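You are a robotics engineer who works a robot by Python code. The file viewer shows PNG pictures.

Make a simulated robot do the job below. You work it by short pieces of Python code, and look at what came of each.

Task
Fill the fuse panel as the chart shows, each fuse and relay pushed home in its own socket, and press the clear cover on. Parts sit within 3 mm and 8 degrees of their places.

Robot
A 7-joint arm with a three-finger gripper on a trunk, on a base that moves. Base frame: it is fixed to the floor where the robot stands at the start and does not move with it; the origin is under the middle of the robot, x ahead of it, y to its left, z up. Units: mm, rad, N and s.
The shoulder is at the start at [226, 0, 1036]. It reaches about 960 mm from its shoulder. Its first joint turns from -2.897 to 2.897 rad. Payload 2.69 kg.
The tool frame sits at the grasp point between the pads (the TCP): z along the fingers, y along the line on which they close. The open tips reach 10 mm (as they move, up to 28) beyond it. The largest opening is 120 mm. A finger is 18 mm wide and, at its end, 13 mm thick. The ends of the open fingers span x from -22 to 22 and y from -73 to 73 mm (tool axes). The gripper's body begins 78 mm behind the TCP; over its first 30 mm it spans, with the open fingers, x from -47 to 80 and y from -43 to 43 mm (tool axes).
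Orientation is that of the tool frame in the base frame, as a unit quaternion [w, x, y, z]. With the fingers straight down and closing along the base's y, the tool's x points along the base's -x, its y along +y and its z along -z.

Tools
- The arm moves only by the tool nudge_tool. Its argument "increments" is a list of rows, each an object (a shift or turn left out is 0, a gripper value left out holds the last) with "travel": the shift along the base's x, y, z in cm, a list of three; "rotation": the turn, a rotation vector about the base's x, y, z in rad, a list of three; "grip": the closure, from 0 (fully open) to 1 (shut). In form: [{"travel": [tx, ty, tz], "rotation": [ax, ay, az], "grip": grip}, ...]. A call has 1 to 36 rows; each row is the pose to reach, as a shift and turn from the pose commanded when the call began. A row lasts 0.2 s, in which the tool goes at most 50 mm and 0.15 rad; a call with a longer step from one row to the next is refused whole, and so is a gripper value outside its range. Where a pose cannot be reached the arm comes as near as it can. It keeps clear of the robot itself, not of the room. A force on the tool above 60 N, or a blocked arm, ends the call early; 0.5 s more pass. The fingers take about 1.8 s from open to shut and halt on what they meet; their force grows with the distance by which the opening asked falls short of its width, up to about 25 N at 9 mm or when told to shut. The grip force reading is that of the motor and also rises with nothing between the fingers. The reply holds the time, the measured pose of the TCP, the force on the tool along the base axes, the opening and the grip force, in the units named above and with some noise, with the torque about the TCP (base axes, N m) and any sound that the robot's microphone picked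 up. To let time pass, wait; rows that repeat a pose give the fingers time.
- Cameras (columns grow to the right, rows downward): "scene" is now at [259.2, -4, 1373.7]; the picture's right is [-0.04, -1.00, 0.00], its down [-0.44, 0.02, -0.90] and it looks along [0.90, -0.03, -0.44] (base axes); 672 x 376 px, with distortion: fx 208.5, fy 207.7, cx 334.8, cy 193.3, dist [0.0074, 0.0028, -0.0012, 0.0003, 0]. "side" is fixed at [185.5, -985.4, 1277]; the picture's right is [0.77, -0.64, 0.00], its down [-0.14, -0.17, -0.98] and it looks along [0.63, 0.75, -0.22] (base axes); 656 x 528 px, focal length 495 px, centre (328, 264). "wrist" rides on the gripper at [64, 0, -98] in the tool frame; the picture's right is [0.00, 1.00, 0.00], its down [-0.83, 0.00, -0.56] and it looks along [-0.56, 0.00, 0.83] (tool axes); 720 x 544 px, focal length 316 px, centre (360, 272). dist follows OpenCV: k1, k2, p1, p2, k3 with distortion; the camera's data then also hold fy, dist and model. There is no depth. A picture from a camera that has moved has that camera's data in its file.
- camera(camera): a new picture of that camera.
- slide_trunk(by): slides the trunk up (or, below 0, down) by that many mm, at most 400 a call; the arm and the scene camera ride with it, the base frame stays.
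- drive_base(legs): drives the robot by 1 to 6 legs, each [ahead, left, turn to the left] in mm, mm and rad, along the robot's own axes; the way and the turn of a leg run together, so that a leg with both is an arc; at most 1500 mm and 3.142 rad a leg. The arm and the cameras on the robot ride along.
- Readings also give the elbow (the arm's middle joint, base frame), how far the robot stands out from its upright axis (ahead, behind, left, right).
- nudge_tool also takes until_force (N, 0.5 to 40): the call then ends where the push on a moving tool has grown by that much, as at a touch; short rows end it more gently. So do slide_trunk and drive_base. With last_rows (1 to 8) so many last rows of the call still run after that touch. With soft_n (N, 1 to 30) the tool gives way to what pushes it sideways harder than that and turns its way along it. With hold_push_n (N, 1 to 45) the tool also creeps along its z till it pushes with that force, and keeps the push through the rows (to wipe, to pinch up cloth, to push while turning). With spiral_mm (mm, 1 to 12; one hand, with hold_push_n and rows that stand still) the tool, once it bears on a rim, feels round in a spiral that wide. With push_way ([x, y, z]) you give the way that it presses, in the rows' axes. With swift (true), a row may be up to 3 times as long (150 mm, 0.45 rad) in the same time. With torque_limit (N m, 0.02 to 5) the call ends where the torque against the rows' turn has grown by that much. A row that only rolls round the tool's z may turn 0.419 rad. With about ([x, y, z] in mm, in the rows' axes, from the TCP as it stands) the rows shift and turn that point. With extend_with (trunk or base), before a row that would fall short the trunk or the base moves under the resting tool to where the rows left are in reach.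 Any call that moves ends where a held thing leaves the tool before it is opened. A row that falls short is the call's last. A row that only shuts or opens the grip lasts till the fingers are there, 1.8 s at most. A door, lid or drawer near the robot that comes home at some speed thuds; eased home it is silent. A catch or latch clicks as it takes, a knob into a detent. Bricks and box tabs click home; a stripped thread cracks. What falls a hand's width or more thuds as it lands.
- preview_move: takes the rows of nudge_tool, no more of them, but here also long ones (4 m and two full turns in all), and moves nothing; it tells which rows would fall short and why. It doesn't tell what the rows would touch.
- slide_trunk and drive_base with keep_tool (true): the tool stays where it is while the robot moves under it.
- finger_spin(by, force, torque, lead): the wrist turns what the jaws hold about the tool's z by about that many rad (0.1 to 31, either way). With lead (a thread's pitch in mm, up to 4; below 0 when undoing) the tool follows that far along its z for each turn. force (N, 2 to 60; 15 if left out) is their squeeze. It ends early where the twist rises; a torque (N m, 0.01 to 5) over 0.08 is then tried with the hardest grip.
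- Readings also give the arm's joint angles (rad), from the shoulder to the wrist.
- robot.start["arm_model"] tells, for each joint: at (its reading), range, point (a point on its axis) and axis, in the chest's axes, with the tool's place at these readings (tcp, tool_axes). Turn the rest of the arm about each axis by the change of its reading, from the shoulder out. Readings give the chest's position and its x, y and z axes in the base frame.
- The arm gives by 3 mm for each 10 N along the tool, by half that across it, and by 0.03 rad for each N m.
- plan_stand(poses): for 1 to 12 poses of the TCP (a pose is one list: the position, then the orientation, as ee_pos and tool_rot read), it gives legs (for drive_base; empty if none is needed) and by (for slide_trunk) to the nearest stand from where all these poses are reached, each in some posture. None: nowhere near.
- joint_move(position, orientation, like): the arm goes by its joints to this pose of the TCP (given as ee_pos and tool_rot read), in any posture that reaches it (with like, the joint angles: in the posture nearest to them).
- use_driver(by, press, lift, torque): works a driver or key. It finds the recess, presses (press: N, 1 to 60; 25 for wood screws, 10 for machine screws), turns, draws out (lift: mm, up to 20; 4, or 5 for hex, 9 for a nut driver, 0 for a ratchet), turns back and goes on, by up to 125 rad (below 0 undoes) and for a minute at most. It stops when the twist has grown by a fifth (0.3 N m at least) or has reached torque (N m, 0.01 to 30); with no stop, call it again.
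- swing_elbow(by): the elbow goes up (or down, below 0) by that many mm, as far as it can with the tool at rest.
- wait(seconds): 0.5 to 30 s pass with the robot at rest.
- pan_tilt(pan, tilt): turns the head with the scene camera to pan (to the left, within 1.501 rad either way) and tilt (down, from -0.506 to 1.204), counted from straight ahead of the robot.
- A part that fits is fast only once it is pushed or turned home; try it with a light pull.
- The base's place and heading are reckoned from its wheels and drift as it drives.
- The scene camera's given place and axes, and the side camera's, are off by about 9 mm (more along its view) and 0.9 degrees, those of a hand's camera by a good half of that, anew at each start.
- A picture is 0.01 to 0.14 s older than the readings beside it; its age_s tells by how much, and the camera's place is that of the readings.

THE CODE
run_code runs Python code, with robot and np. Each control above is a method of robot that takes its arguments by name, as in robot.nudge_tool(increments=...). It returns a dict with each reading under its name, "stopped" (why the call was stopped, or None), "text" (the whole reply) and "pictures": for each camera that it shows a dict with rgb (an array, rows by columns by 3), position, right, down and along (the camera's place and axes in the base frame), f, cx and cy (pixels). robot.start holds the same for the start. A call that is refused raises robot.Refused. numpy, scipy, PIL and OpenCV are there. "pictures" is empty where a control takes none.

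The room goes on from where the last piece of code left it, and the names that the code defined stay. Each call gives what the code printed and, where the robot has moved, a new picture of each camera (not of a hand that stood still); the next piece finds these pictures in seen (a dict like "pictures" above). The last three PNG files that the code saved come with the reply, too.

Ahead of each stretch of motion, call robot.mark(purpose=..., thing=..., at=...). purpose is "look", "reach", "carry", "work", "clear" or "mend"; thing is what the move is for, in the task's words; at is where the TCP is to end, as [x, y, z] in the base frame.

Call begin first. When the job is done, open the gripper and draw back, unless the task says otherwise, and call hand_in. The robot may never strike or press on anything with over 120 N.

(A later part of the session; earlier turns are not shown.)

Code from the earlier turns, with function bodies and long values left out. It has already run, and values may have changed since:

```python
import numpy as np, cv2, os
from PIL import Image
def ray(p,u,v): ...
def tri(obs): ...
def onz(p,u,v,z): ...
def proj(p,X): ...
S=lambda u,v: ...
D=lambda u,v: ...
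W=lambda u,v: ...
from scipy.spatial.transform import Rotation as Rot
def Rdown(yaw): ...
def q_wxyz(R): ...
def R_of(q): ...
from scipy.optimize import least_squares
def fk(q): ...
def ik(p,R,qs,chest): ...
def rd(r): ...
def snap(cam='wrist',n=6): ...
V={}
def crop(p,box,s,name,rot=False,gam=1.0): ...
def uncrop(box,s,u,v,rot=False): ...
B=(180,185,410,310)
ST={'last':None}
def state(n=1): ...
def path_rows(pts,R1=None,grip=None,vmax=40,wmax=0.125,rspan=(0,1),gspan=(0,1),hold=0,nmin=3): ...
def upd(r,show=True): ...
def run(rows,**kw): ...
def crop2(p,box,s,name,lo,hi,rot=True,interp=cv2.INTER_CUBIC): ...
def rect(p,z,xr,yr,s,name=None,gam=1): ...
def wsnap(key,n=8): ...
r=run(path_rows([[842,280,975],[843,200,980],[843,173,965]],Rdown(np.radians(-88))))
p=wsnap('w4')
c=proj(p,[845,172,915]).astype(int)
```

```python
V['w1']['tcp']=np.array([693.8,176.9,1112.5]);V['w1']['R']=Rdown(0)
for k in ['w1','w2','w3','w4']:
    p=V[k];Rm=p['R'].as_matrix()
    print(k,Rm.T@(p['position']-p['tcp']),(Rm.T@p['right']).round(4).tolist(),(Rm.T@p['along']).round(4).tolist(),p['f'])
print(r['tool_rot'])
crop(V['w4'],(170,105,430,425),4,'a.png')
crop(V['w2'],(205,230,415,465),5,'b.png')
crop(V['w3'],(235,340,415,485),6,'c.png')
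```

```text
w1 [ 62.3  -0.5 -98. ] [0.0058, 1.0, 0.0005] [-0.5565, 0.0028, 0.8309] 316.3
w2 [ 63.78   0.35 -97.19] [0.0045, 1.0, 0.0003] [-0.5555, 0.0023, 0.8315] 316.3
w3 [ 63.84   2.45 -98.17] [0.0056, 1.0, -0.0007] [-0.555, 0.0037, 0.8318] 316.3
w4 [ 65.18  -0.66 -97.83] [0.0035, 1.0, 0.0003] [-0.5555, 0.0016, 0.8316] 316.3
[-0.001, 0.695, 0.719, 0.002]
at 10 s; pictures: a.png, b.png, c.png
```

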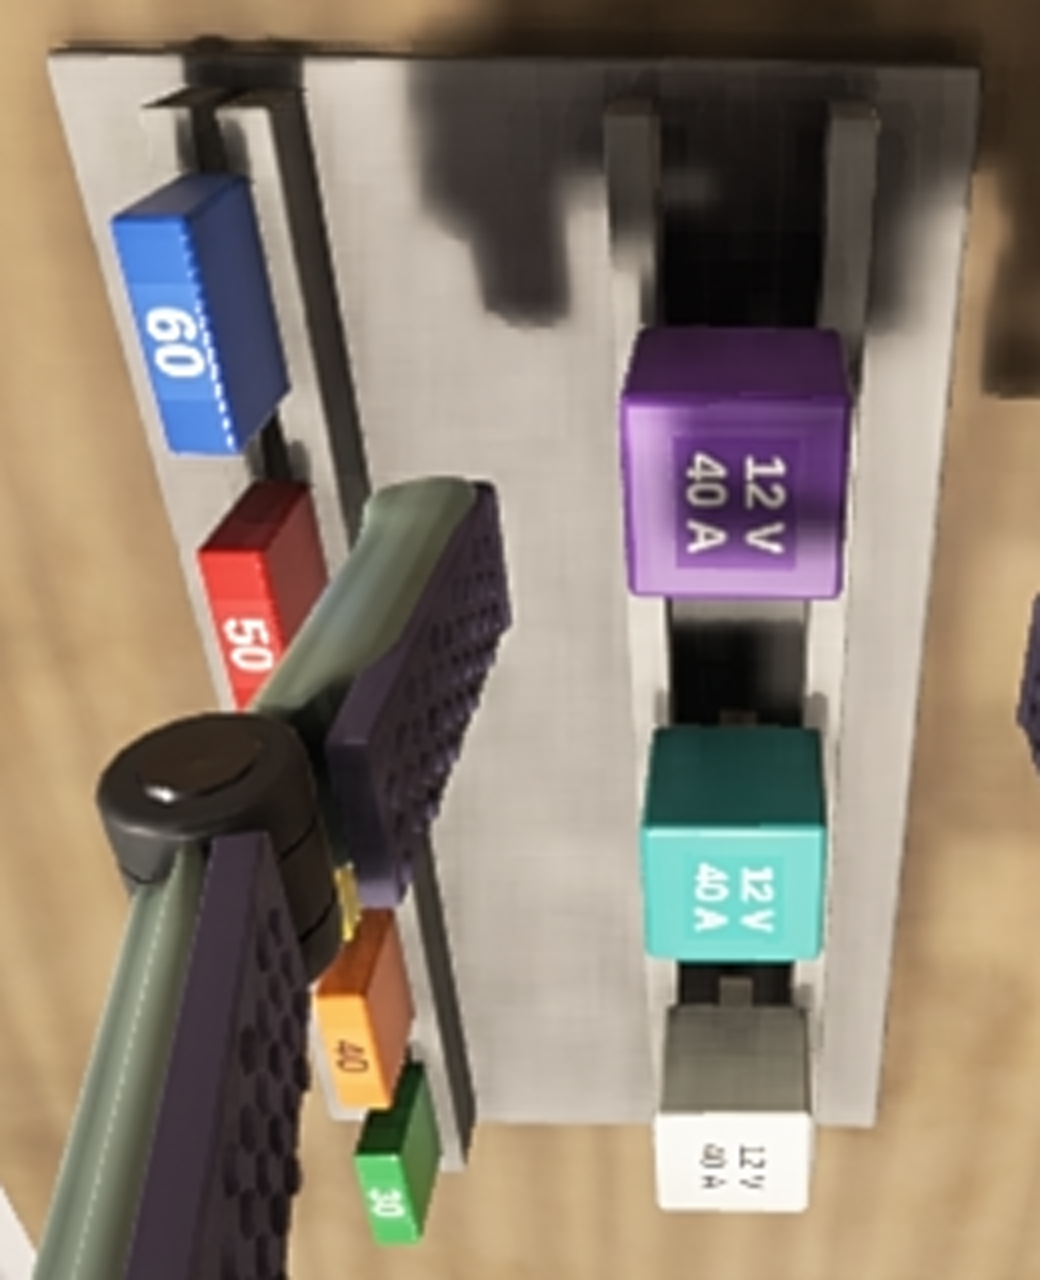

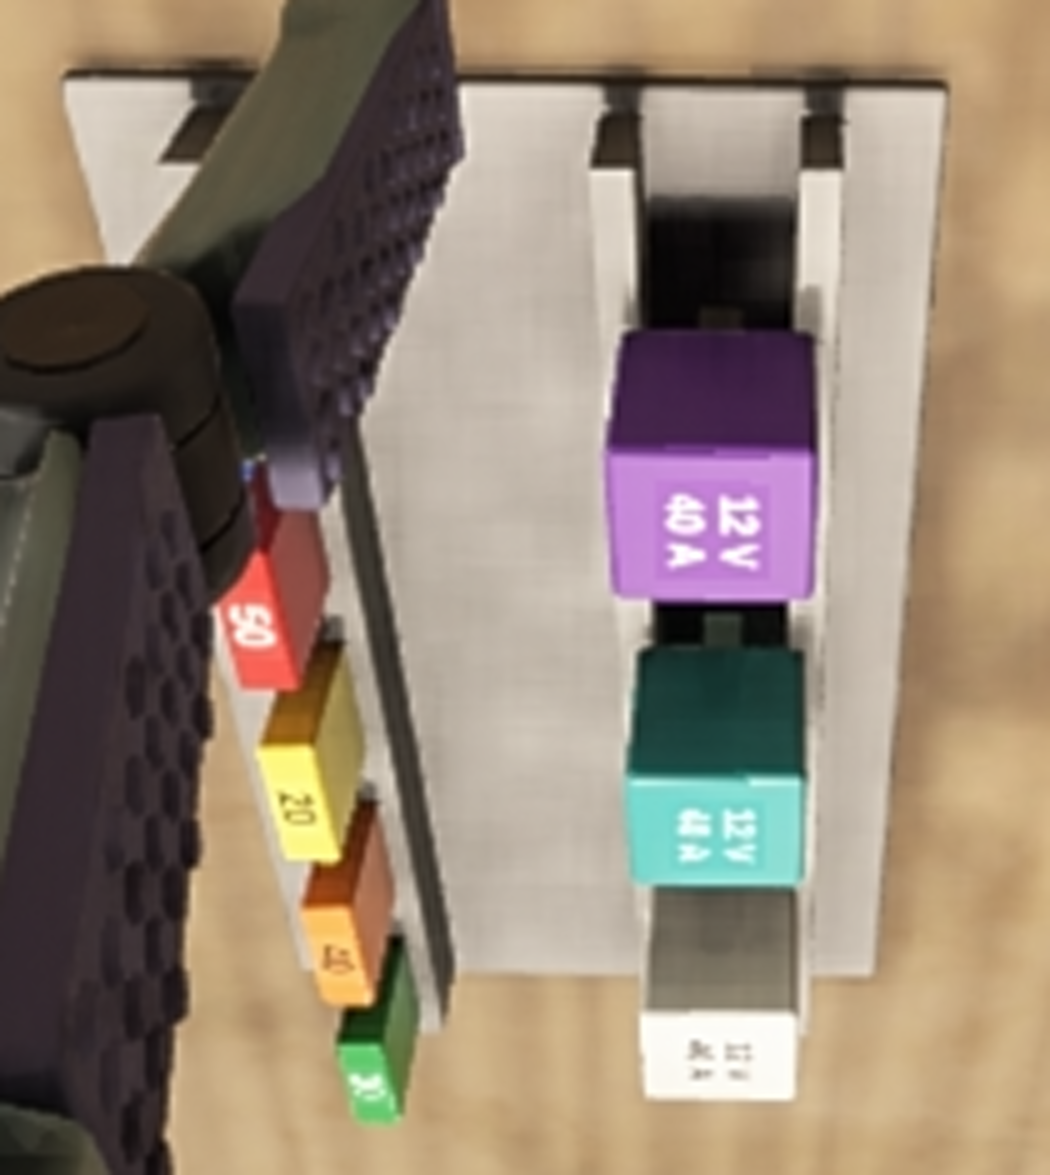

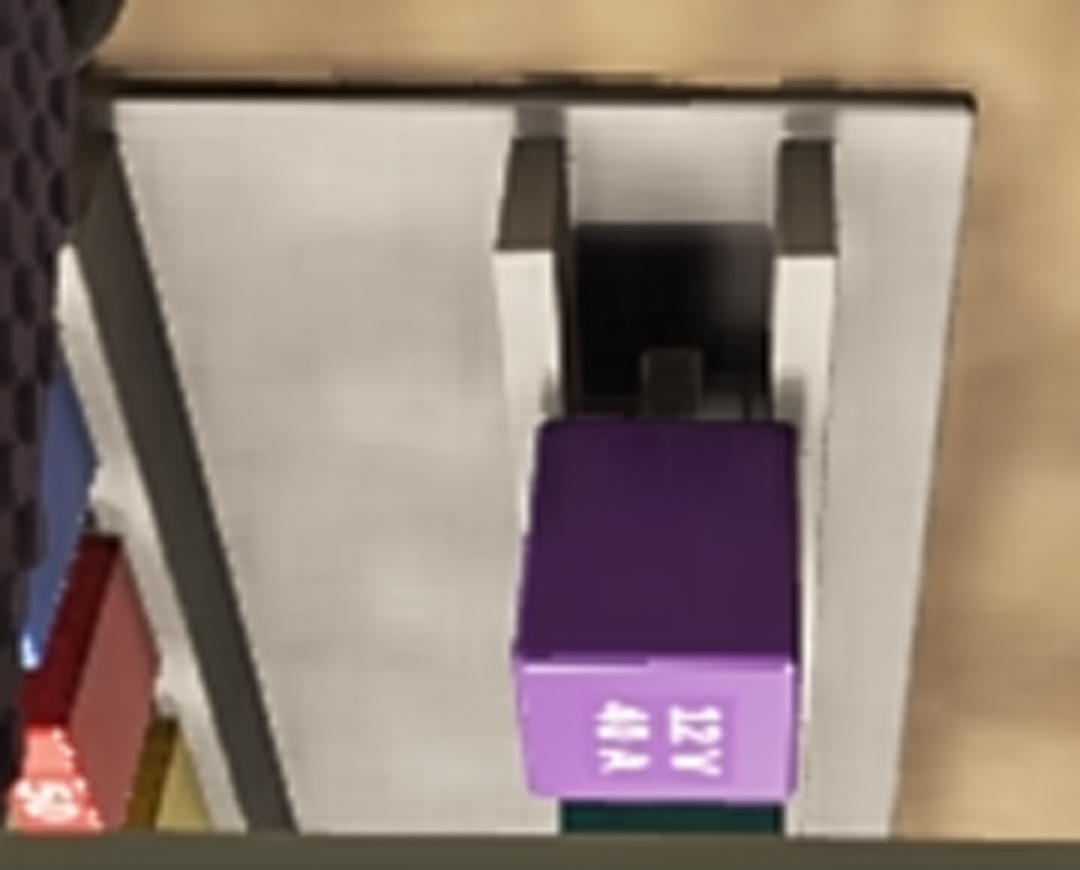

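```python
OBS=[]
def add(view,box,s,d,rot=False):
    for k,(u,v) in d.items(): OBS.append((view,k,np.array(uncrop(box,s,u,v,rot))))
def quad(n,pts,z='t'): # order (-x,+y),(+x,+y),(-x,-y),(+x,-y)
    return {(n,sx,sy,z):q for (sx,sy),q in zip([(-1,1),(1,1),(-1,-1),(1,-1)],pts) if q}
add('w4',(170,105,430,425),4,{**quad('plate',[(49,56),(980,71),(330,1119),(874,1127)]),**quad('purple',[(621,398),(852,403),(630,596),(842,599)]),**quad('purple',[(640,325),(842,329)],'b'),
 **quad('teal',[(641,824),(826,827),(647,959),(820,961)]),**quad('teal',[(653,726),(820,728)],'b'),**quad('white',[(655,1111),(812,1112),(659,1211),(806,1212)]),**quad('white',[(666,1006),(806,1007)],'b'),
 **quad('blue',[(111,217),(183,219),(170,452),(238,454)]),**quad('green',[(357,1155),(405,1156),(378,1243),(421,1244)])})
add('w2',(205,230,415,465),5,{**quad('plate',[(65,80),(947,93),(303,968),(873,976)]),**quad('purple',[(605,450),(820,456),(615,599),(813,602)]),**quad('purple',[(623,330),(812,333)],'b'),
 **quad('teal',[(625,774),(806,777),(634,885),(802,887)]),**quad('teal',[(639,647),(802,650)],'b'),**quad('white',[(641,1011),(798,1013),(646,1099),(795,1100)]),**quad('green',[(336,1043),(385,1044),(355,1122),(399,1123)])})
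add('w3',(235,340,415,485),6,{**quad('plate',[None,(975,112)]),**quad('purple',[(513,657),(801,662),(530,799),(794,802)]),**quad('purple',[(540,419),(795,423)],'b')})
add('w1',B,6,{**quad('plate',[(94,689),None,(1304,671)]),**quad('purple',[(249,199),(251,83),(405,197),(397,80)]),**quad('teal',[(604,195),(596,77),(760,193),(741,75)]),**quad('white',[(960,193),(936,72),(1112,190),(1080,70)]),
 **quad('blue',[(145,487),(147,444),(316,484),(314,442)]),**quad('green',[(1132,471),(1120,429),(1300,468),(1285,427)])},True)
RC0=np.array([[0.0048,1,0],[-0.8315,0,-0.5555],[-0.5555,0.0026,0.8315]]).T
RC0=Rot.from_matrix(RC0).as_matrix();TC0=np.array([64,0,-98.])
def campose(p,mode):
    if mode=='given':
        Rc=Rot.from_matrix(np.array([p['right'],p['down'],p['along']]).T).as_matrix();return np.array(p['position']),Rc
    Rm=p['R'].as_matrix();return p['tcp']+Rm@TC0,Rm@RC0
def prj(o,Rc,X,f=316.3):
    c=(np.asarray(X)-o)@Rc;return np.stack([360+f*c[...,0]/c[...,2],272+f*c[...,1]/c[...,2]],-1)
names=['plate','purple','teal','white','blue','green'];views=['w1','w2','w3','w4']
def solve(mode,sp,sr):
    x0=np.r_[np.zeros(6),[815,103,846,172,848,106,850,40,778,188,783,20],0.03,[880,922,918,25,28,112,220,9,29],np.zeros(24)]
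    def f(x):
        res=[]
        for v,(n,sx,sy,z),uv in OBS:
            o,Rc=campose(V[v],mode);i=views.index(v);d=x[28+6*i:34+6*i]
            o=o+Rc@RC0.T@x[:3]+d[:3]*sp;Rc=Rot.from_rotvec(d[3:]*sr).as_matrix()@Rc@Rot.from_rotvec(x[3:6]).as_matrix()
            j=names.index(n);c=x[6+2*j:8+2*j];yaw=x[18]
            zp,zr,zf,h,a,px,py,fx,fy=x[19:28]
            dx,dy,zz=(px,py,zp) if j==0 else (a,a,zr-(h if z=='b' else 0)) if j<4 else (fx,fy,zf)
            l=np.array([sx*dx/2,sy*dy/2]);X=[c[0]+l[0]*np.cos(yaw)-l[1]*np.sin(yaw),c[1]+l[0]*np.sin(yaw)+l[1]*np.cos(yaw),zz]
            res+=list((prj(o,Rc,X)-uv)/0.35)
        return np.r_[res,x[:3]/3,x[3:6]/0.007,x[28:]]
    s=least_squares(f,x0);x=s.x;cov=np.linalg.inv(s.jac.T@s.jac);sd=np.sqrt(np.diag(cov))
    print(mode,'cost',s.cost,'rms px',np.sqrt(np.mean(s.fun[:2*len(OBS)]**2))*0.35,'\n cam',x[:3],sd[:3],np.degrees(x[3:6]),np.degrees(sd[3:6]),'\n xy',x[6:18],'yaw',np.degrees(x[18]),'\n dims',x[19:28],'\n',x[28:].reshape(4,6))
    return x
for m in('given','tcp'):
    solve(m,0.2,0.001)
solve('given',1,0.001);solve('tcp',1,0.001)
```

```text
given cost 95.21805187934935 rms px 0.3469512969056531 
 cam [ 4.01  2.29 -0.29] [0.51 0.66 3.  ] [ 0.07 -0.54  0.53] [0.07 0.12 0.14] 
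 xy [810.27 105.15 839.62 171.39 840.16 105.64 840.94  39.98 773.4  188.74 775.59  20.8 ] yaw 0.4821249641119555 
 dims [881.89 923.03 919.01  24.68  27.31 122.53 218.41   8.31  28.35] 
 [[-0.08 -0.02 -0.67  0.33  0.69  0.15]
 [ 1.7   0.55  1.81 -2.03 -0.63  1.03]
 [-1.48  0.17  0.05  0.23  0.93 -1.37]
 [-0.14 -0.7  -1.18  1.13  0.06 -0.07]]
tcp cost 83.63430122103885 rms px 0.33500842378245727 
 cam [ 4.93 -1.83  0.04] [0.51 0.67 3.  ] [ 0.15 -0.04 -0.59] [0.07 0.12 0.14] 
 xy [808.92 104.1  837.19 171.04 839.07 105.01 841.15  39.14 770.27 187.19 775.88  18.78] yaw 1.6553317463799095 
 dims [880.58 921.86 918.08  24.85  27.47 123.31 219.4    8.36  28.46] 
 [[-0.04 -0.08  0.02 -0.09 -0.07  0.24]
 [ 0.21 -0.47  1.13 -1.64  0.01  0.59]
 [ 0.24  0.12  0.06  0.19 -0.09  0.18]
 [-0.4   0.43 -1.21  1.57  0.14 -0.83]]
given cost 79.79641173849451 rms px 0.33354540726287485 
 cam [ 3.68  0.66 -0.03] [1.28 1.29 3.  ] [ 0.19 -0.34  0.12] [0.07 0.19 0.27] 
 xy [810.15 104.6  839.05 170.91 840.11 105.22 841.39  39.71 772.68 187.76 776.21  20.11] yaw 0.9518178282208851 
 dims [881.1  922.35 918.42  24.75  27.33 122.76 218.3    8.31  28.32] 
 [[-0.24 -0.17 -0.88  0.28  0.09 -0.11]
 [ 0.67  0.26  1.17 -0.81  0.08  0.4 ]
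 [-1.04  0.33  0.23  0.16  0.23 -0.2 ]
 [ 0.61 -0.42 -0.52  0.62  0.04 -0.19]]
tcp cost 78.9958568560201 rms px 0.33433085300066695 
 cam [ 3.89 -0.91 -0.01] [1.28 1.29 3.  ] [ 0.19 -0.23 -0.26] [0.07 0.19 0.27] 
 xy [808.65 103.82 837.28 170.42 838.72 104.58 840.36  38.92 770.68 186.97 775.13  18.98] yaw 1.2712345760942096 
 dims [880.82 922.13 918.28  24.81  27.4  123.07 218.83   8.33  28.38] 
 [[-0.17 -0.27 -0.36  0.   -0.03  0.32]
 [ 0.19 -0.15  0.59 -0.72  0.06  0.5 ]
 [ 0.51  0.15  0.29  0.15  0.01  0.09]
 [-0.53  0.28 -0.53  0.67  0.06 -0.87]]
at 10 s; pictures: none, as the robot has not moved
```

```python
print(seen['wrist']['position'],V['w4']['position'],seen['wrist']['along'],V['w4']['along'])
crop(V['w3'],(235,215,315,340),9,'a.png',gam=0.6)
crop(V['w3'],(415,190,500,365),7,'b.png',gam=0.6)
```

```text
[ 839.   236.4 1064.6] [ 839.   236.4 1064.6] [ 0.02 -0.55 -0.83] [ 0.02 -0.55 -0.83]
at 10 s; pictures: a.png, b.png
```

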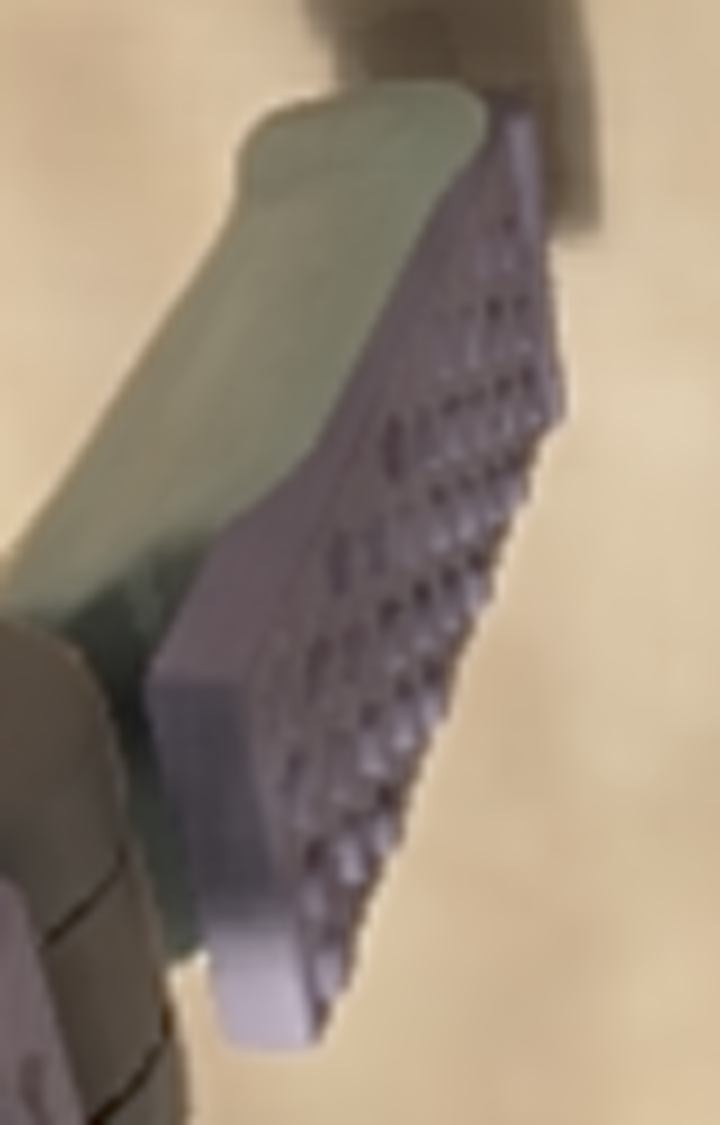

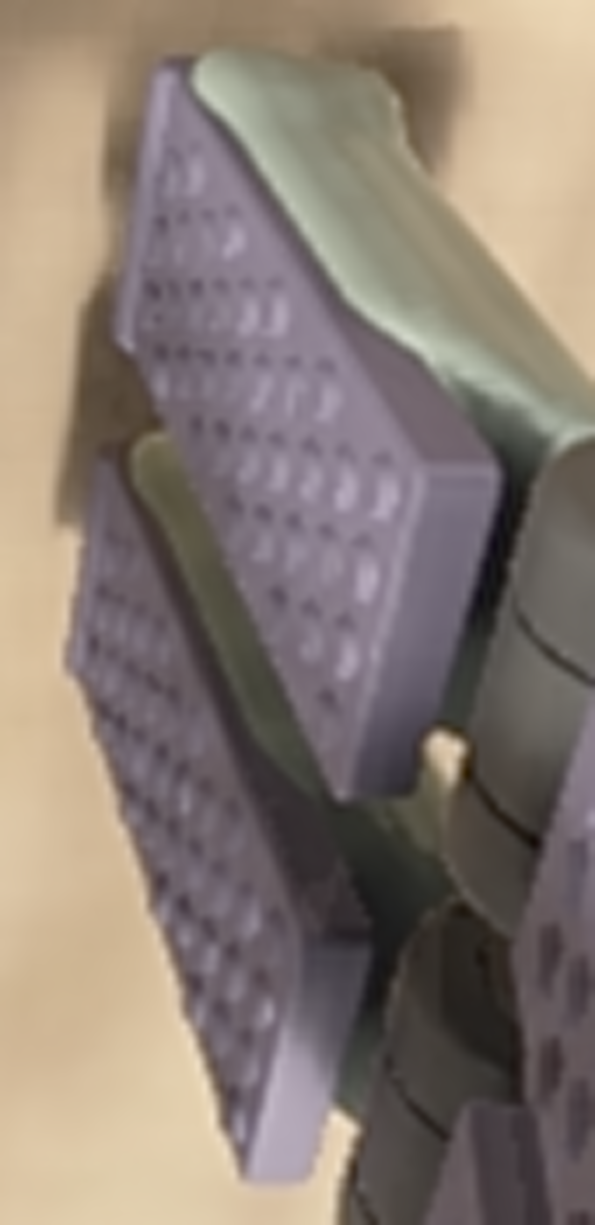

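```python
FP=[]
for (k,sx,z),uv in {(0,1,0):(528,92),(0,-1,0):(568,415),(0,1,1):(243,685),(0,-1,1):(318,1048)}.items(): FP.append((k,sx,z,np.array(uncrop((235,215,315,340),9,*uv))))
for (k,sx,z),uv in {(1,1,0):(160,58),(1,-1,0):(114,342),(1,1,1):(422,468),(1,-1,1):(340,798),(-1,1,0):(100,455),(-1,-1,0):(64,668),(-1,1,1):(305,940),(-1,-1,1):(247,1183)}.items(): FP.append((k,sx,z,np.array(uncrop((415,190,500,365),7,*uv))))
def fpad(x,dr=None):
    o=TC0+np.r_[x[:2],0];Rc=RC0@Rot.from_rotvec(x[2:5]).as_matrix();a,b,zt,zr,h0,h1=x[5:11];res=[]
    for k,sx,z,uv in FP:
        h=h1 if z else h0
        res+=list((prj(o,Rc,[k*b+sx*a,h if k else -h,zr if z else zt])-uv)/0.4)
    return np.r_[res,x[2:5]/0.007,((h0+h1)/2-30.2)/0.3]
s=least_squares(fpad,[4,0,0,0,0,9,13,25,-10,30,30]);sd=np.sqrt(np.diag(np.linalg.inv(s.jac.T@s.jac)))
print(s.x,np.degrees(s.x[2:5]),sd,np.degrees(sd[2:5]),s.fun)
```

```text
[  3.63  -1.67  -0.01   0.    -0.01   8.66  12.83  22.56 -21.66  29.26  31.14] [-0.39  0.01 -0.56] [0.82 0.29 0.   0.   0.   0.1  0.15 1.31 0.79 0.3  0.32] [0.26 0.14 0.07] [ 0.54  2.86 -0.4   0.44 -0.16 -1.48  0.03  0.46 -0.34  1.43  1.   -3.23  0.83  0.18  0.13  0.64 -0.51 -1.81  0.11  0.61  0.21 -1.06 -1.61  1.08 -0.96  0.04
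 -1.4   0.  ]
at 10 s; pictures: none, as the robot has not moved
```

```python
CAL={'t':np.array([4.5,-1.75,0]),'r':np.radians([0.12,-0.03,-0.58])}
def cam(p):
    Rm=p['R'].as_matrix();return p['tcp']+Rm@(TC0+CAL['t']),Rm@RC0@Rot.from_rotvec(CAL['r']).as_matrix()
def calp(p):
    o,Rc=cam(p);q=dict(p);q.update(position=o,right=Rc[:,0],down=Rc[:,1],along=Rc[:,2]);return q
YR=np.radians(1.65)
robot.mark(purpose="reach",thing="purple HORN relay",at=[837.3,171,930])
r=run(path_rows([[837.5,171,955],[837.3,171,930]],Rdown(-np.pi/2+YR),grip=0.68,vmax=14))
p=wsnap('w5')
crop(p,(260,150,470,400),4,'a.png')
```

```text
t 11.1 stop None pos [838.1, 173.2, 929.8] yaw/tilt deg [-88.06   0.08  -0.24] F [-0.4, -1.1, 0.2] T [-0.02, -0.01, 0.01] w 38.9 gf 0.0 {}
at 11 s; pictures: scene, wrist, side, a.png
```

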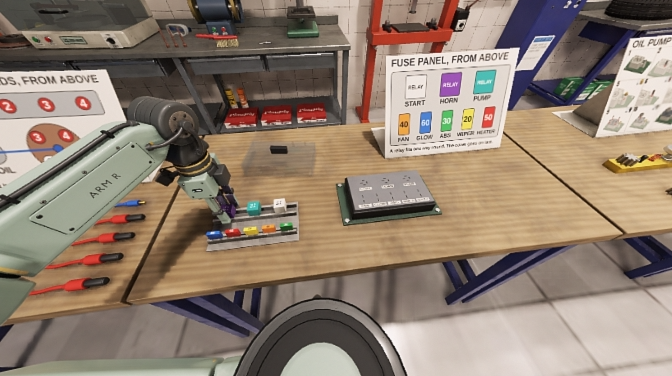

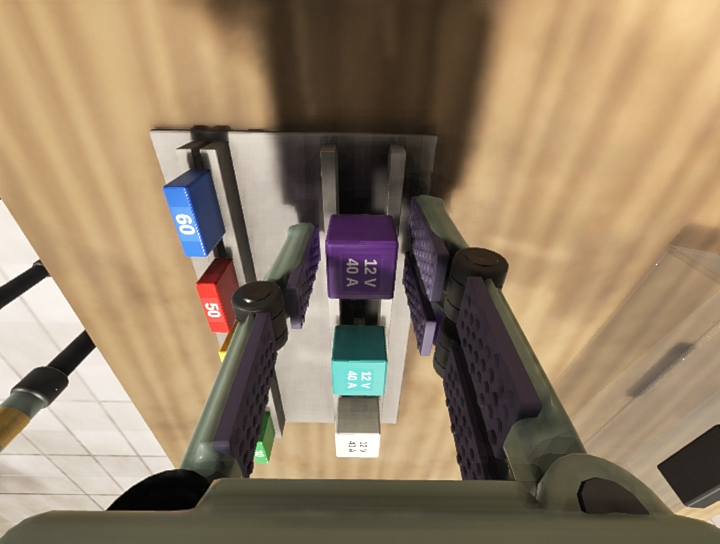

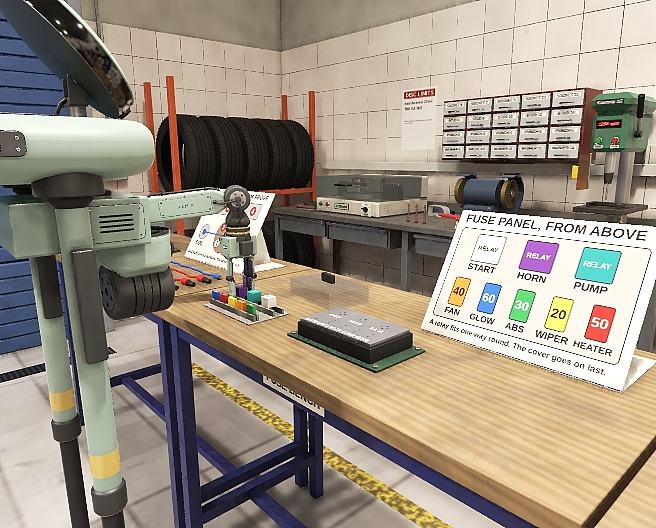

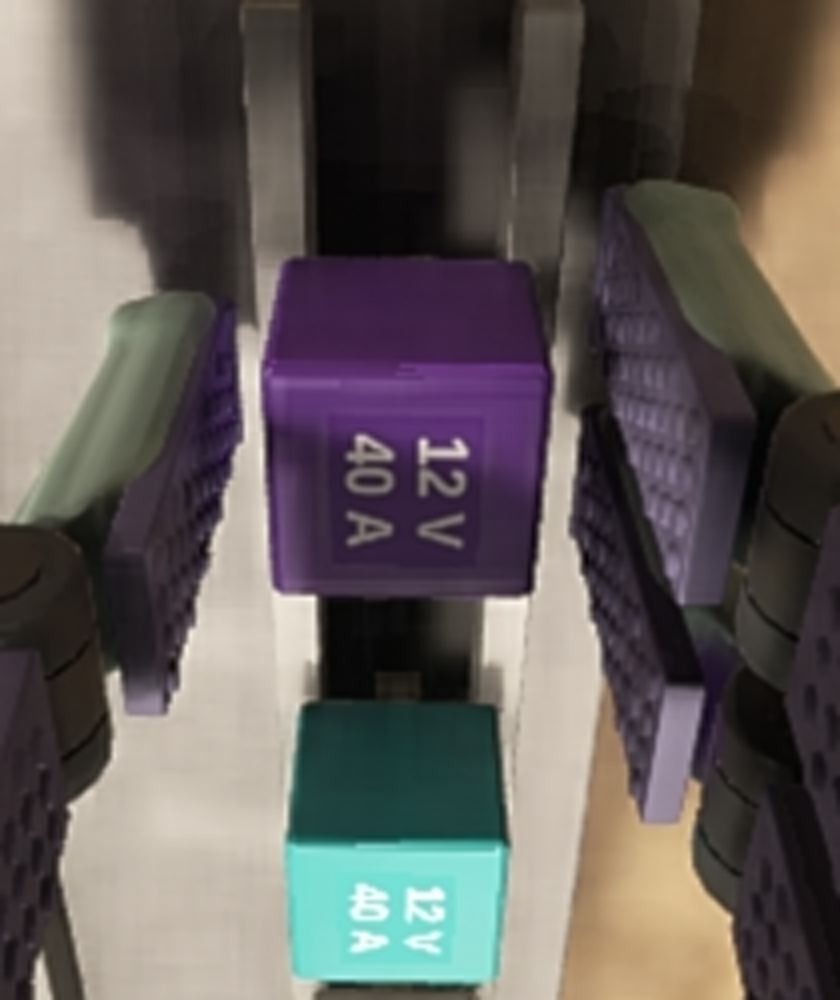

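```python
from scipy.ndimage import map_coordinates, gaussian_filter
def sample(img,uv):
    return np.stack([map_coordinates(img[...,c],[uv[...,1]-0.5,uv[...,0]-0.5],order=1,mode='nearest') for c in range(3)],-1)
def edge_find(img,uv,nrm,R=2.5,step=0.125):
    ts=np.arange(-R-1,R+1+1e-6,step)
    tg=np.stack([-nrm[:,1],nrm[:,0]],-1)
    pr=np.mean([sample(img,uv[:,None]+ts[None,:,None]*nrm[:,None]+k*tg[:,None]) for k in(-1,0,1)],0)
    pr=np.sqrt(np.clip(pr,0,None)+4)*16
    k=int(round(0.75/step));g=np.linalg.norm(pr[:,2*k:]-pr[:,:-2*k],axis=-1);t=ts[k:-k]
    g2=g*np.exp(-0.5*(t/(R*1.2))**2)
    i=np.argmax(g2,1);out=[];st=[]
    for j,ii in enumerate(i):
        m=np.abs(t-t[ii])<=1.0;w=np.clip(g[j]-0.5*g[j,ii],0,None)*m
        out.append((w@t)/max(w.sum(),1e-9));st.append(g[j,ii])
    return np.array(out),np.array(st)
def box_pts(c,Rb,dims,edges,n=8,trim=0.75):
    # edges: list of (axis, s1, s2): runs along axis, at signs s1,s2 on the two other axes (in order)
    Pp=[];Dd=[]
    for e in edges:
        ax,s1,s2=e[:3];lo,hi=e[3] if len(e)>3 else (-trim,trim)
        o=[i for i in range(3) if i!=ax]
        for t in np.linspace(lo,hi,n):
            l=np.zeros(3);l[ax]=t;l[o[0]]=s1;l[o[1]]=s2
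            Pp.append(c+Rb@(l*np.array(dims)/2));Dd.append(Rb[:,ax])
    return np.array(Pp),np.array(Dd)
def edge_fit(img,o,Rc,model,x0,prior_sd,iters=(3,2,1.5,1.5),minst=8,sig=0.35):
    x=np.array(x0,float);x0=x.copy()
    for R in iters:
        Pp,Dd=model(x);uv=prj(o,Rc,Pp);d=prj(o,Rc,Pp+0.1*Dd)-uv;d/=np.linalg.norm(d,axis=1)[:,None];nr=np.stack([-d[:,1],d[:,0]],-1)
        off,st=edge_find(img,uv,nr,R);tgt=uv+off[:,None]*nr;ok=st>minst
        f=lambda x:np.r_[(((prj(o,Rc,model(x)[0])-tgt)*nr).sum(1)/sig)[ok],(x-x0)/np.array(prior_sd)]
        s=least_squares(f,x,loss='soft_l1');x=s.x
    res=((prj(o,Rc,model(x)[0])-tgt)*nr).sum(1)
    return x,res,ok,tgt
def overlay(p,box,s,name,ptsets,gam=0.7):
    a=np.clip(np.asarray(p['rgb'],float),0,255)[box[1]:box[3],box[0]:box[2]];a=255*(a/255)**gam
    a=np.clip(cv2.resize(a.astype(np.float32),None,fx=s,fy=s,interpolation=cv2.INTER_CUBIC),0,255).astype(np.uint8).copy()
    for pts,col in ptsets:
        for u,v in pts: cv2.circle(a,(int(round((u-box[0])*s-0.5)),int(round((v-box[1])*s-0.5))),2,col,-1)
    Image.fromarray(a).save(name)
# part in the tool frame: x=[cx,cy,ztop,rx,ry,rz]; tool z points down, so top is sign -1
REL=(27.6,27.6,24.9)
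def tool_cam(): return TC0+CAL['t'],RC0@Rot.from_rotvec(CAL['r']).as_matrix()
def part_model(dims,edges):
    def m(x):
        Rb=Rot.from_rotvec(x[3:6]).as_matrix();return box_pts(x[:3]+Rb@[0,0,dims[2]/2],Rb,dims,edges)
    return m
E_REL=[(0,-1,-1),(0,1,-1),(1,-1,-1),(1,1,-1),(1,1,1),(2,1,1),(2,1,-1)]
def fit_part(p,dims,x0,edges=E_REL,sd=(5,5,5,0.01,0.01,0.05),name='a.png',iters=(5,3,2,1.5,1.5)):
    o,Rc=tool_cam();m=part_model(dims,edges)
    x,res,ok,tgt=edge_fit(p['rgb'],o,Rc,m,x0,sd,iters)
    print('top centre in tool',x[:3],'rot deg',np.degrees(x[3:]),'edge res',res.reshape(len(edges),-1).mean(1),'rms',res[ok].std().round(2))
    if name: overlay(p,(300,170,430,330),6,name,[(prj(o,Rc,m(x)[0]),(255,255,0)),(tgt,(255,0,0))])
    return x
x=fit_part(V['w5'],REL,[-2,-1,8,0,0,0])
print(V['w5']['tcp']+V['w5']['R'].apply(x[:3]))
```

```text
top centre in tool [-2.05 -0.94  7.66] rot deg [0.46 1.27 0.28] edge res [ 0.15 -0.04 -0.26  0.21  0.36  0.33 -0.5 ] rms 0.65
[837.22 171.09 922.15]
at 11 s; pictures: a.png
```

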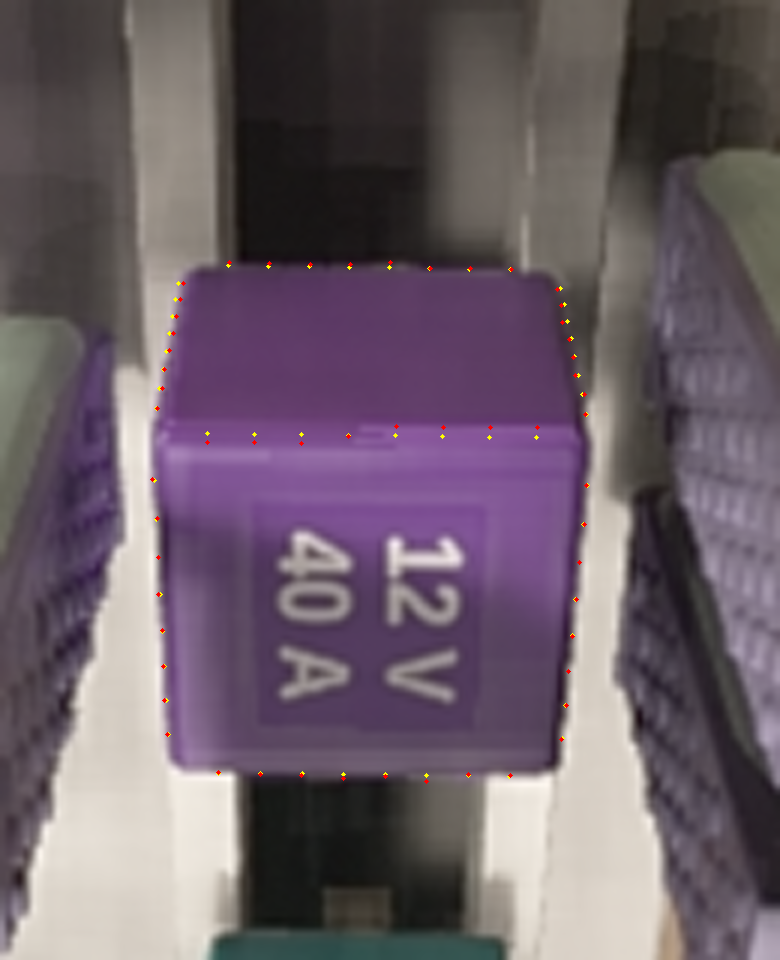

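```python
r=run([{'travel':[-0.09,-0.15,0],'grip':0.72},{'travel':[-0.09,-0.15,0],'grip':0.8},{'travel':[-0.09,-0.15,0],'grip':1.0},{'travel':[-0.09,-0.15,0],'grip':1.0}])
print(r['text'])
p=wsnap('w6')
x=fit_part(p,REL,[-1,0,8,0,0,0]);print(p['tcp']+p['R'].apply(x[:3]))
```

```text
t 12.4 stop None pos [837.8, 170.5, 930.1] yaw/tilt deg [-88.22  -0.    -0.16] F [-0.6, -0.1, 0.3] T [0.01, 0.0, 0.01] w 28.1 gf 24.2 {'mean force': [0.01, 0.08, -0.31]}
time: 12.4
ee_pos: [837.8, 170.5, 930.1]
tool_rot: [0.001, 0.696, 0.718, -0.001]
ft_force: [-0.6, -0.1, 0.3]
mean force: [0.01, 0.08, -0.31]
wrist_torque: [0.01, 0.0, 0.01]
grip_width: 28.1
finger_force: 24.2
joint angles: [-1.62, 1.791, 1.354, 2.023, -1.866, -1.665, 1.1]
elbow: [498.5, 292.2, 1120.6]
joints allow a turn about the tool's z of: [1.92, -1.396]
trunk travel left (down, up): [-613.0, 0.0]
robot x, y, heading: [254.0, -57.9, 0.001]
stands out: [629.0, 306.0, 422.0, 306.0]
chest position: [381.9, -58.2, 1034.4]
chest axes: [[1.0, -0.0005, 0.0], [0.0005, 1.0, 0.0], [0.0, 0.0, 1.0]]
head pan, tilt: [-0.101, 0.848]
top centre in tool [ 1.04 -0.16  6.01] rot deg [-0.81 -0.23 -0.43] edge res [ 0.15 -0.54  0.25 -0.09 -0.06  0.51 -0.18] rms 0.65
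[837.6  171.52 924.09]
at 12 s; pictures: scene, wrist, side, a.png
```

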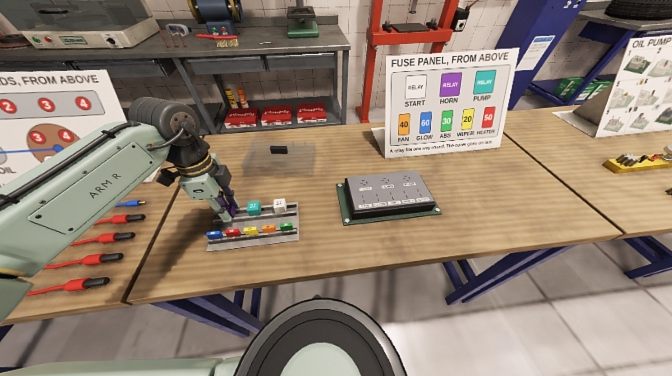

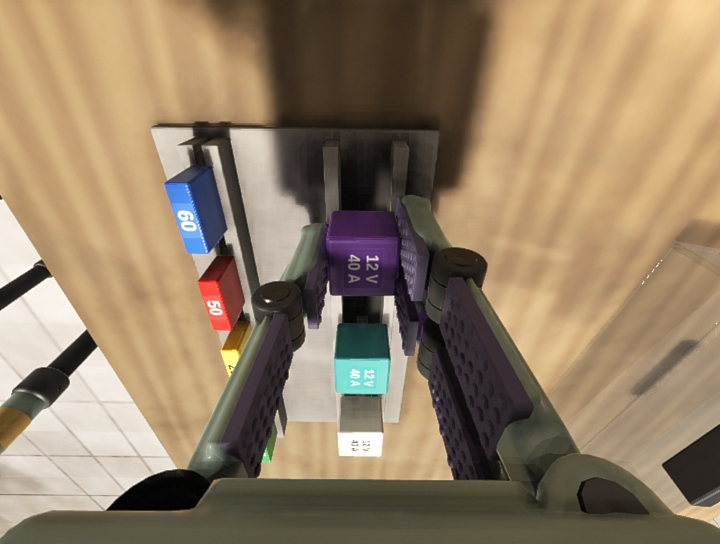

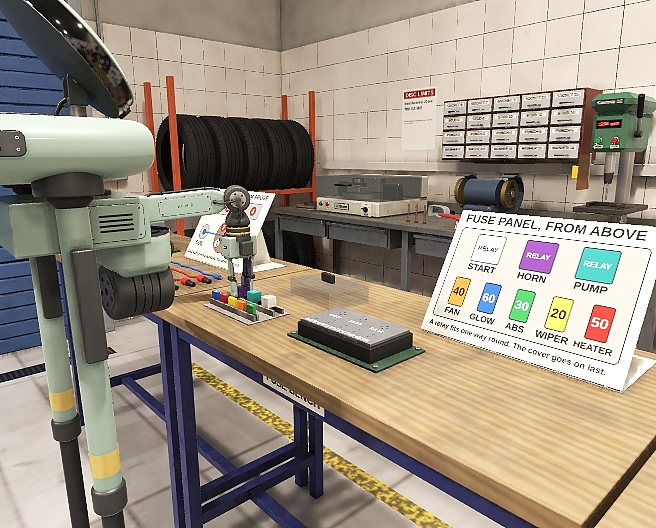

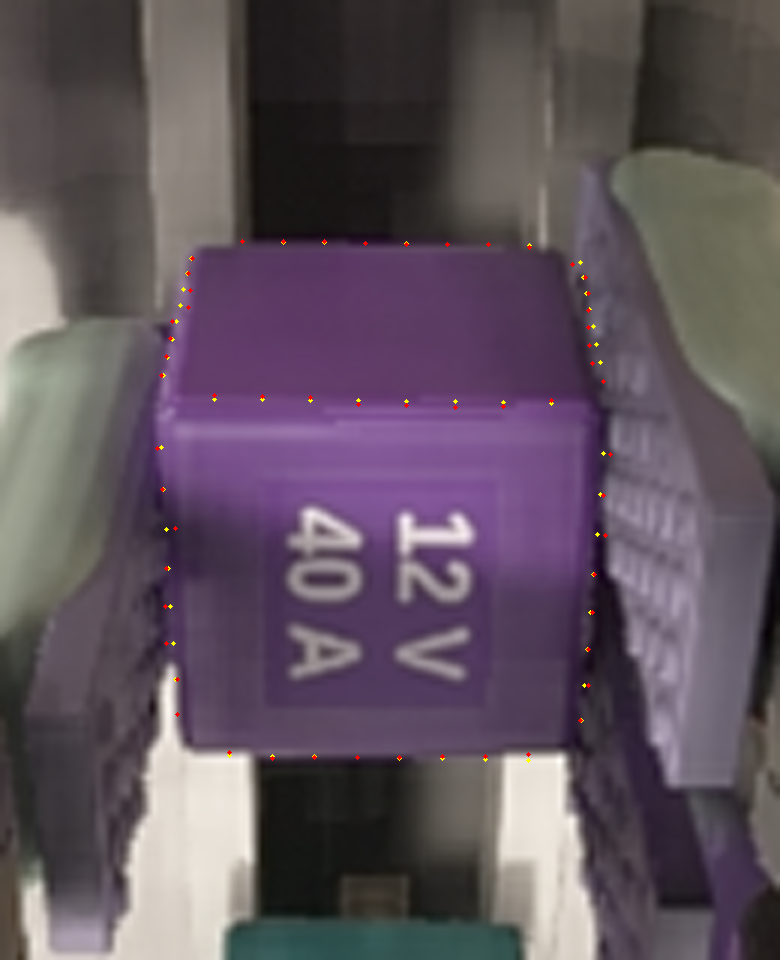

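```python
pc=calp(V['w1'])
def unrect(p,z,xr,yr,s,u,v): return np.array([xr[1]-v/s,yr[1]-u/s,z])
for n,(u,v) in dict(START=(523,381),HORN=(958,372),FAN=(433,787),GLOW=(702,781),FL=(228,1021)).items():
    X=unrect(V['w1'],920,(800,950),(-260,-120),7,u,v);print(n,onz(pc,*proj(V['w1'],X),920))
robot.mark(purpose="carry",thing="purple relay to the HORN socket",at=[890,-256,953])
s=ST['pos']
rows=path_rows([[s[0],s[1],1010],[s[0],s[1],1045],[888,-256,1050],[888,-256,1012]],Rdown(-np.pi+np.radians(1.5)),rspan=(0.2,0.97),wmax=0.14,vmax=42)
print(len(rows),robot.preview_move(increments=rows)['text'])
r=run(rows);print(r['joint angles'])
p=wsnap('p1')
rect(calp(p),920,(790,950),(-380,-130),5,'a.png')
```

```text
START [ 891.16 -196.83  920.  ]
HORN [ 893.05 -259.55  920.  ]
FAN [ 833.03 -184.42  920.  ]
GLOW [ 834.22 -223.2   920.  ]
FL [ 799.32 -155.2   920.  ]
20 every row is in reach
t 16.8 stop None pos [886.6, -255.8, 1011.0] yaw/tilt deg [-178.85   -0.23   -0.11] F [-0.4, 0.0, -0.2] T [-0.01, 0.01, 0.03] w 28.1 gf 24.1 {}
[-0.538, 1.925, 1.281, 1.822, -1.986, -1.742, 1.745]
at 17 s; pictures: scene, wrist, side, a.png
```

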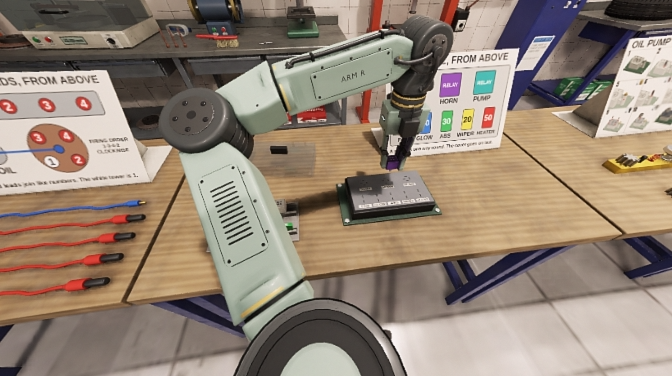

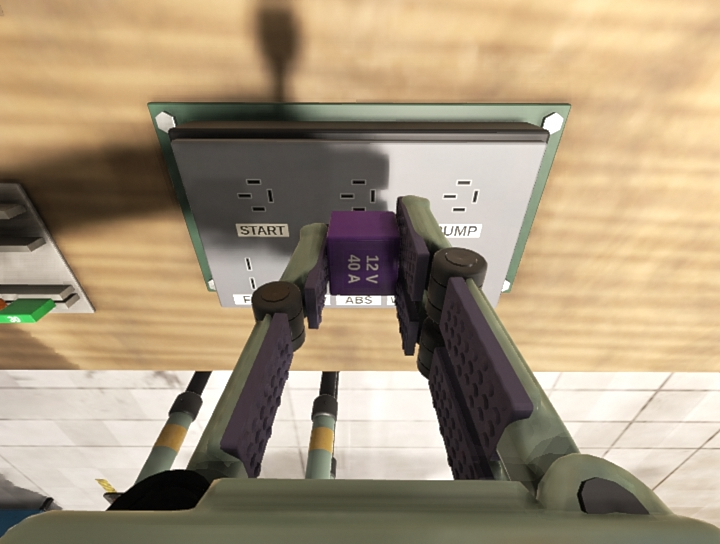

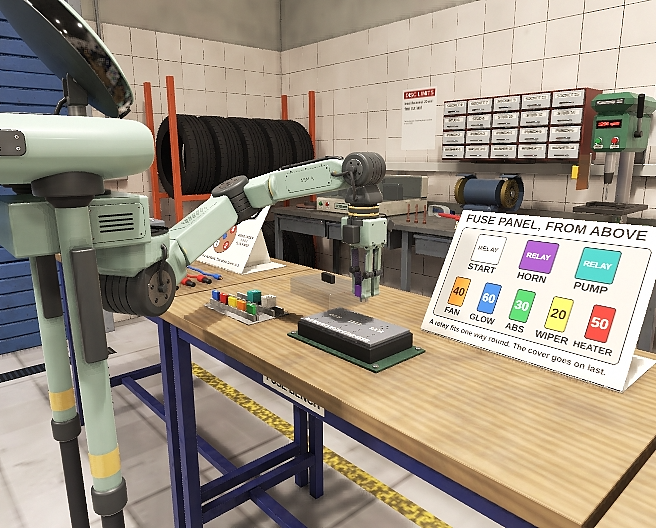

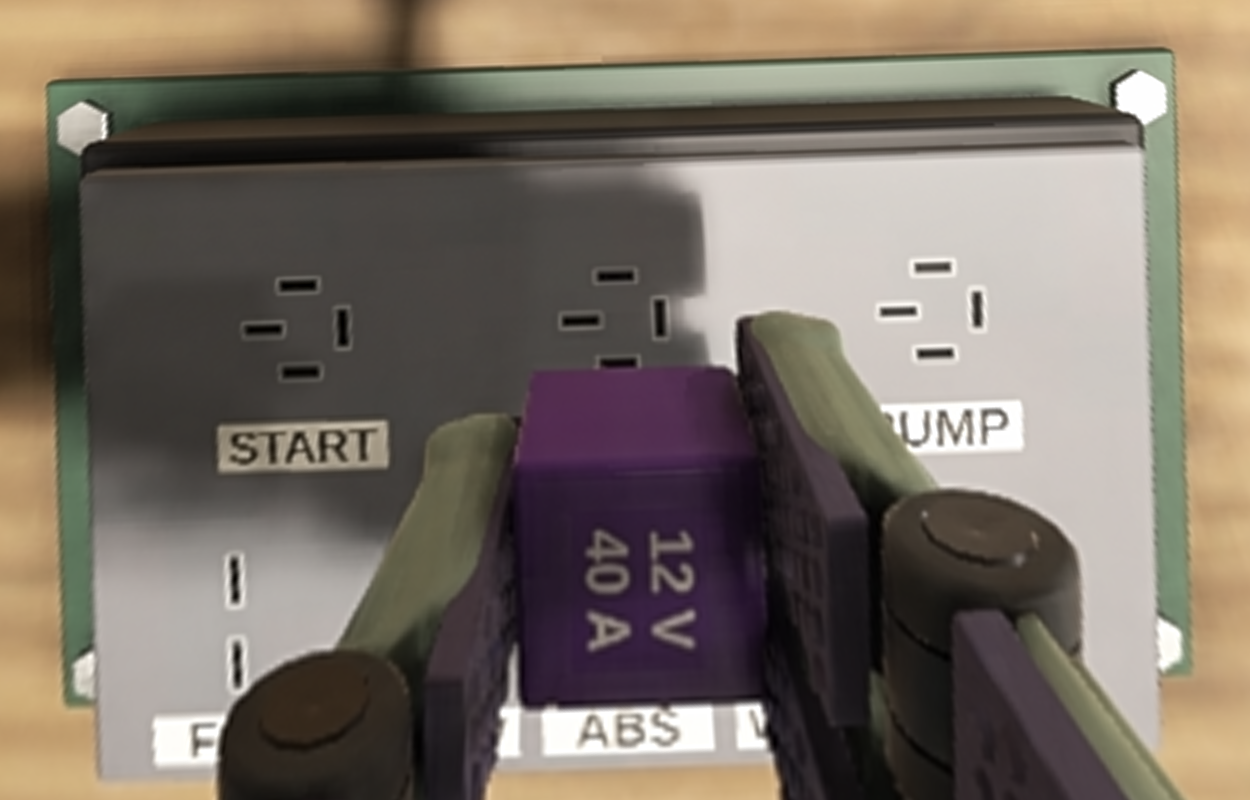

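```python
def slot_centroid(p,o,Rc,X,along_dir,L=7.2,Wd=1.5):
    # darkness-weighted centroid of a slot, in the slot's own plane; iterated
    X=np.array(X,float);a=np.array(along_dir,float);b=np.cross([0,0,1],a)
    g=np.asarray(p['rgb'],float).mean(2)
    for it in range(5):
        A,Bq=np.meshgrid(np.arange(-L/2-2,L/2+2.01,0.1),np.arange(-2.6,2.61,0.1),indexing='ij')
        Pw=X+A[...,None]*a+Bq[...,None]*b;uv=prj(o,Rc,Pw)
        v=map_coordinates(g,[uv[...,1]-0.5,uv[...,0]-0.5],order=1)
        bg=np.median(v);w=np.clip(bg-0.3*(bg-v.min())-v,0,None)
        X=X+(w*A).sum()/w.sum()*a+(w*Bq).sum()/w.sum()*b
    return X,prj(o,Rc,X)
# panel frame: origin at HORN socket centre, u = ahead, v = left
def panel_slots(g):
    rp,fp,du,sr,st,sf=g;d={}
    for n,j in(('START',1),('HORN',0),('PUMP',-1)):
        d[n,'far']=((st,j*rp),1);d[n,'near']=((-st,j*rp),1);d[n,'left']=((0,j*rp+sr),1);d[n,'right']=((0,j*rp-st),0)
    for n,j in(('FAN',2),('GLOW',1),('ABS',0),('WIPER',-1),('HEATER',-2)):
        d[n,'far']=((du+sf,j*fp),0);d[n,'near']=((du-sf,j*fp),0)
    return d
def pan_w(pan,uv):
    c,s=np.cos(pan[3]),np.sin(pan[3]);return np.array([pan[0]+c*uv[0]-s*uv[1],pan[1]+s*uv[0]+c*uv[1],pan[2]])
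G=np.array([62,38,-58,7,8.4,8.4]);PAN=np.array([888.0,-253.3,924.7,np.radians(1.6)])
SL={}
def get_slots(key,keys,pan=None,show=True):
    pan=PAN if pan is None else pan
    p=V[key];o,Rc=cam(p);d=panel_slots(G);out={}
    for k in keys:
        uv,ax=d[k];c,s=np.cos(pan[3]),np.sin(pan[3]);X0=pan_w(pan,uv)
        X,px=slot_centroid(p,o,Rc,X0,[-s,c,0] if ax else [c,s,0],L=7.2 if k[0] in('START','HORN','PUMP') else 9)
        out[k]=px
        if show:print(k,X,(X-X0)[:2])
    SL[key]=out;return out
allk=lambda n:[(n,s) for s in(('far','near','left','right') if n in('START','HORN','PUMP') else('far','near'))]
get_slots('p1',allk('START')+allk('PUMP')+[('HORN','far'),('HORN','left'),('HORN','right')]+allk('FAN'))
get_slots('w1',allk('START')+[('HORN','far'),('HORN','left')]+allk('FAN')+[('GLOW','far')])
x=fit_part(V['p1'],REL,[1,0,8.1,0,0,0],sd=(5,5,0.1,0.003,0.003,0.05))
```

```text
('START', 'far') [ 894.4  -191.21  924.7 ] [-0.26 -0.12]
('START', 'near') [ 877.52 -191.63  924.7 ] [-0.35 -0.07]
('START', 'left') [ 885.79 -184.41  924.7 ] [-0.28 -0.09]
('START', 'right') [ 886.15 -199.89  924.7 ] [-0.36 -0.17]
('PUMP', 'far') [ 897.96 -315.04  924.7 ] [-0.17  0.  ]
('PUMP', 'near') [ 881.16 -315.48  924.7 ] [-0.18  0.03]
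('PUMP', 'left') [ 889.33 -308.26  924.7 ] [-0.2   0.01]
('PUMP', 'right') [ 889.75 -323.66  924.7 ] [-0.22  0.02]
('HORN', 'far') [ 896.21 -253.06  924.7 ] [-0.19  0.  ]
('HORN', 'left') [ 887.52 -246.32  924.7 ] [-0.28 -0.02]
('HORN', 'right') [ 887.93 -261.75  924.7 ] [-0.3  -0.06]
('FAN', 'far') [ 837.12 -178.86  924.7 ] [ 0.82 -0.15]
('FAN', 'near') [ 810.58 -180.4   924.7 ] [-8.92 -1.22]
('START', 'far') [ 895.03 -190.55  924.7 ] [0.36 0.54]
('START', 'near') [ 878.44 -191.13  924.7 ] [0.57 0.42]
('START', 'left') [ 886.6  -183.92  924.7 ] [0.53 0.41]
('START', 'right') [ 887.09 -199.28  924.7 ] [0.59 0.44]
('HORN', 'far') [ 897.06 -252.52  924.7 ] [0.67 0.54]
('HORN', 'left') [ 888.45 -245.79  924.7 ] [0.65 0.52]
('FAN', 'far') [ 838.15 -178.47  924.7 ] [1.86 0.24]
('FAN', 'near') [ 821.1  -179.02  924.7 ] [1.6  0.17]
('GLOW', 'far') [ 838.86 -216.45  924.7 ] [1.5  0.25]
top centre in tool [-0.15 -0.09  7.96] rot deg [-0.01  0.28 -0.45] edge res [ 0.11 -0.4   0.05 -0.25  0.1  -0.24  0.39] rms 0.61
at 17 s; pictures: a.png
```

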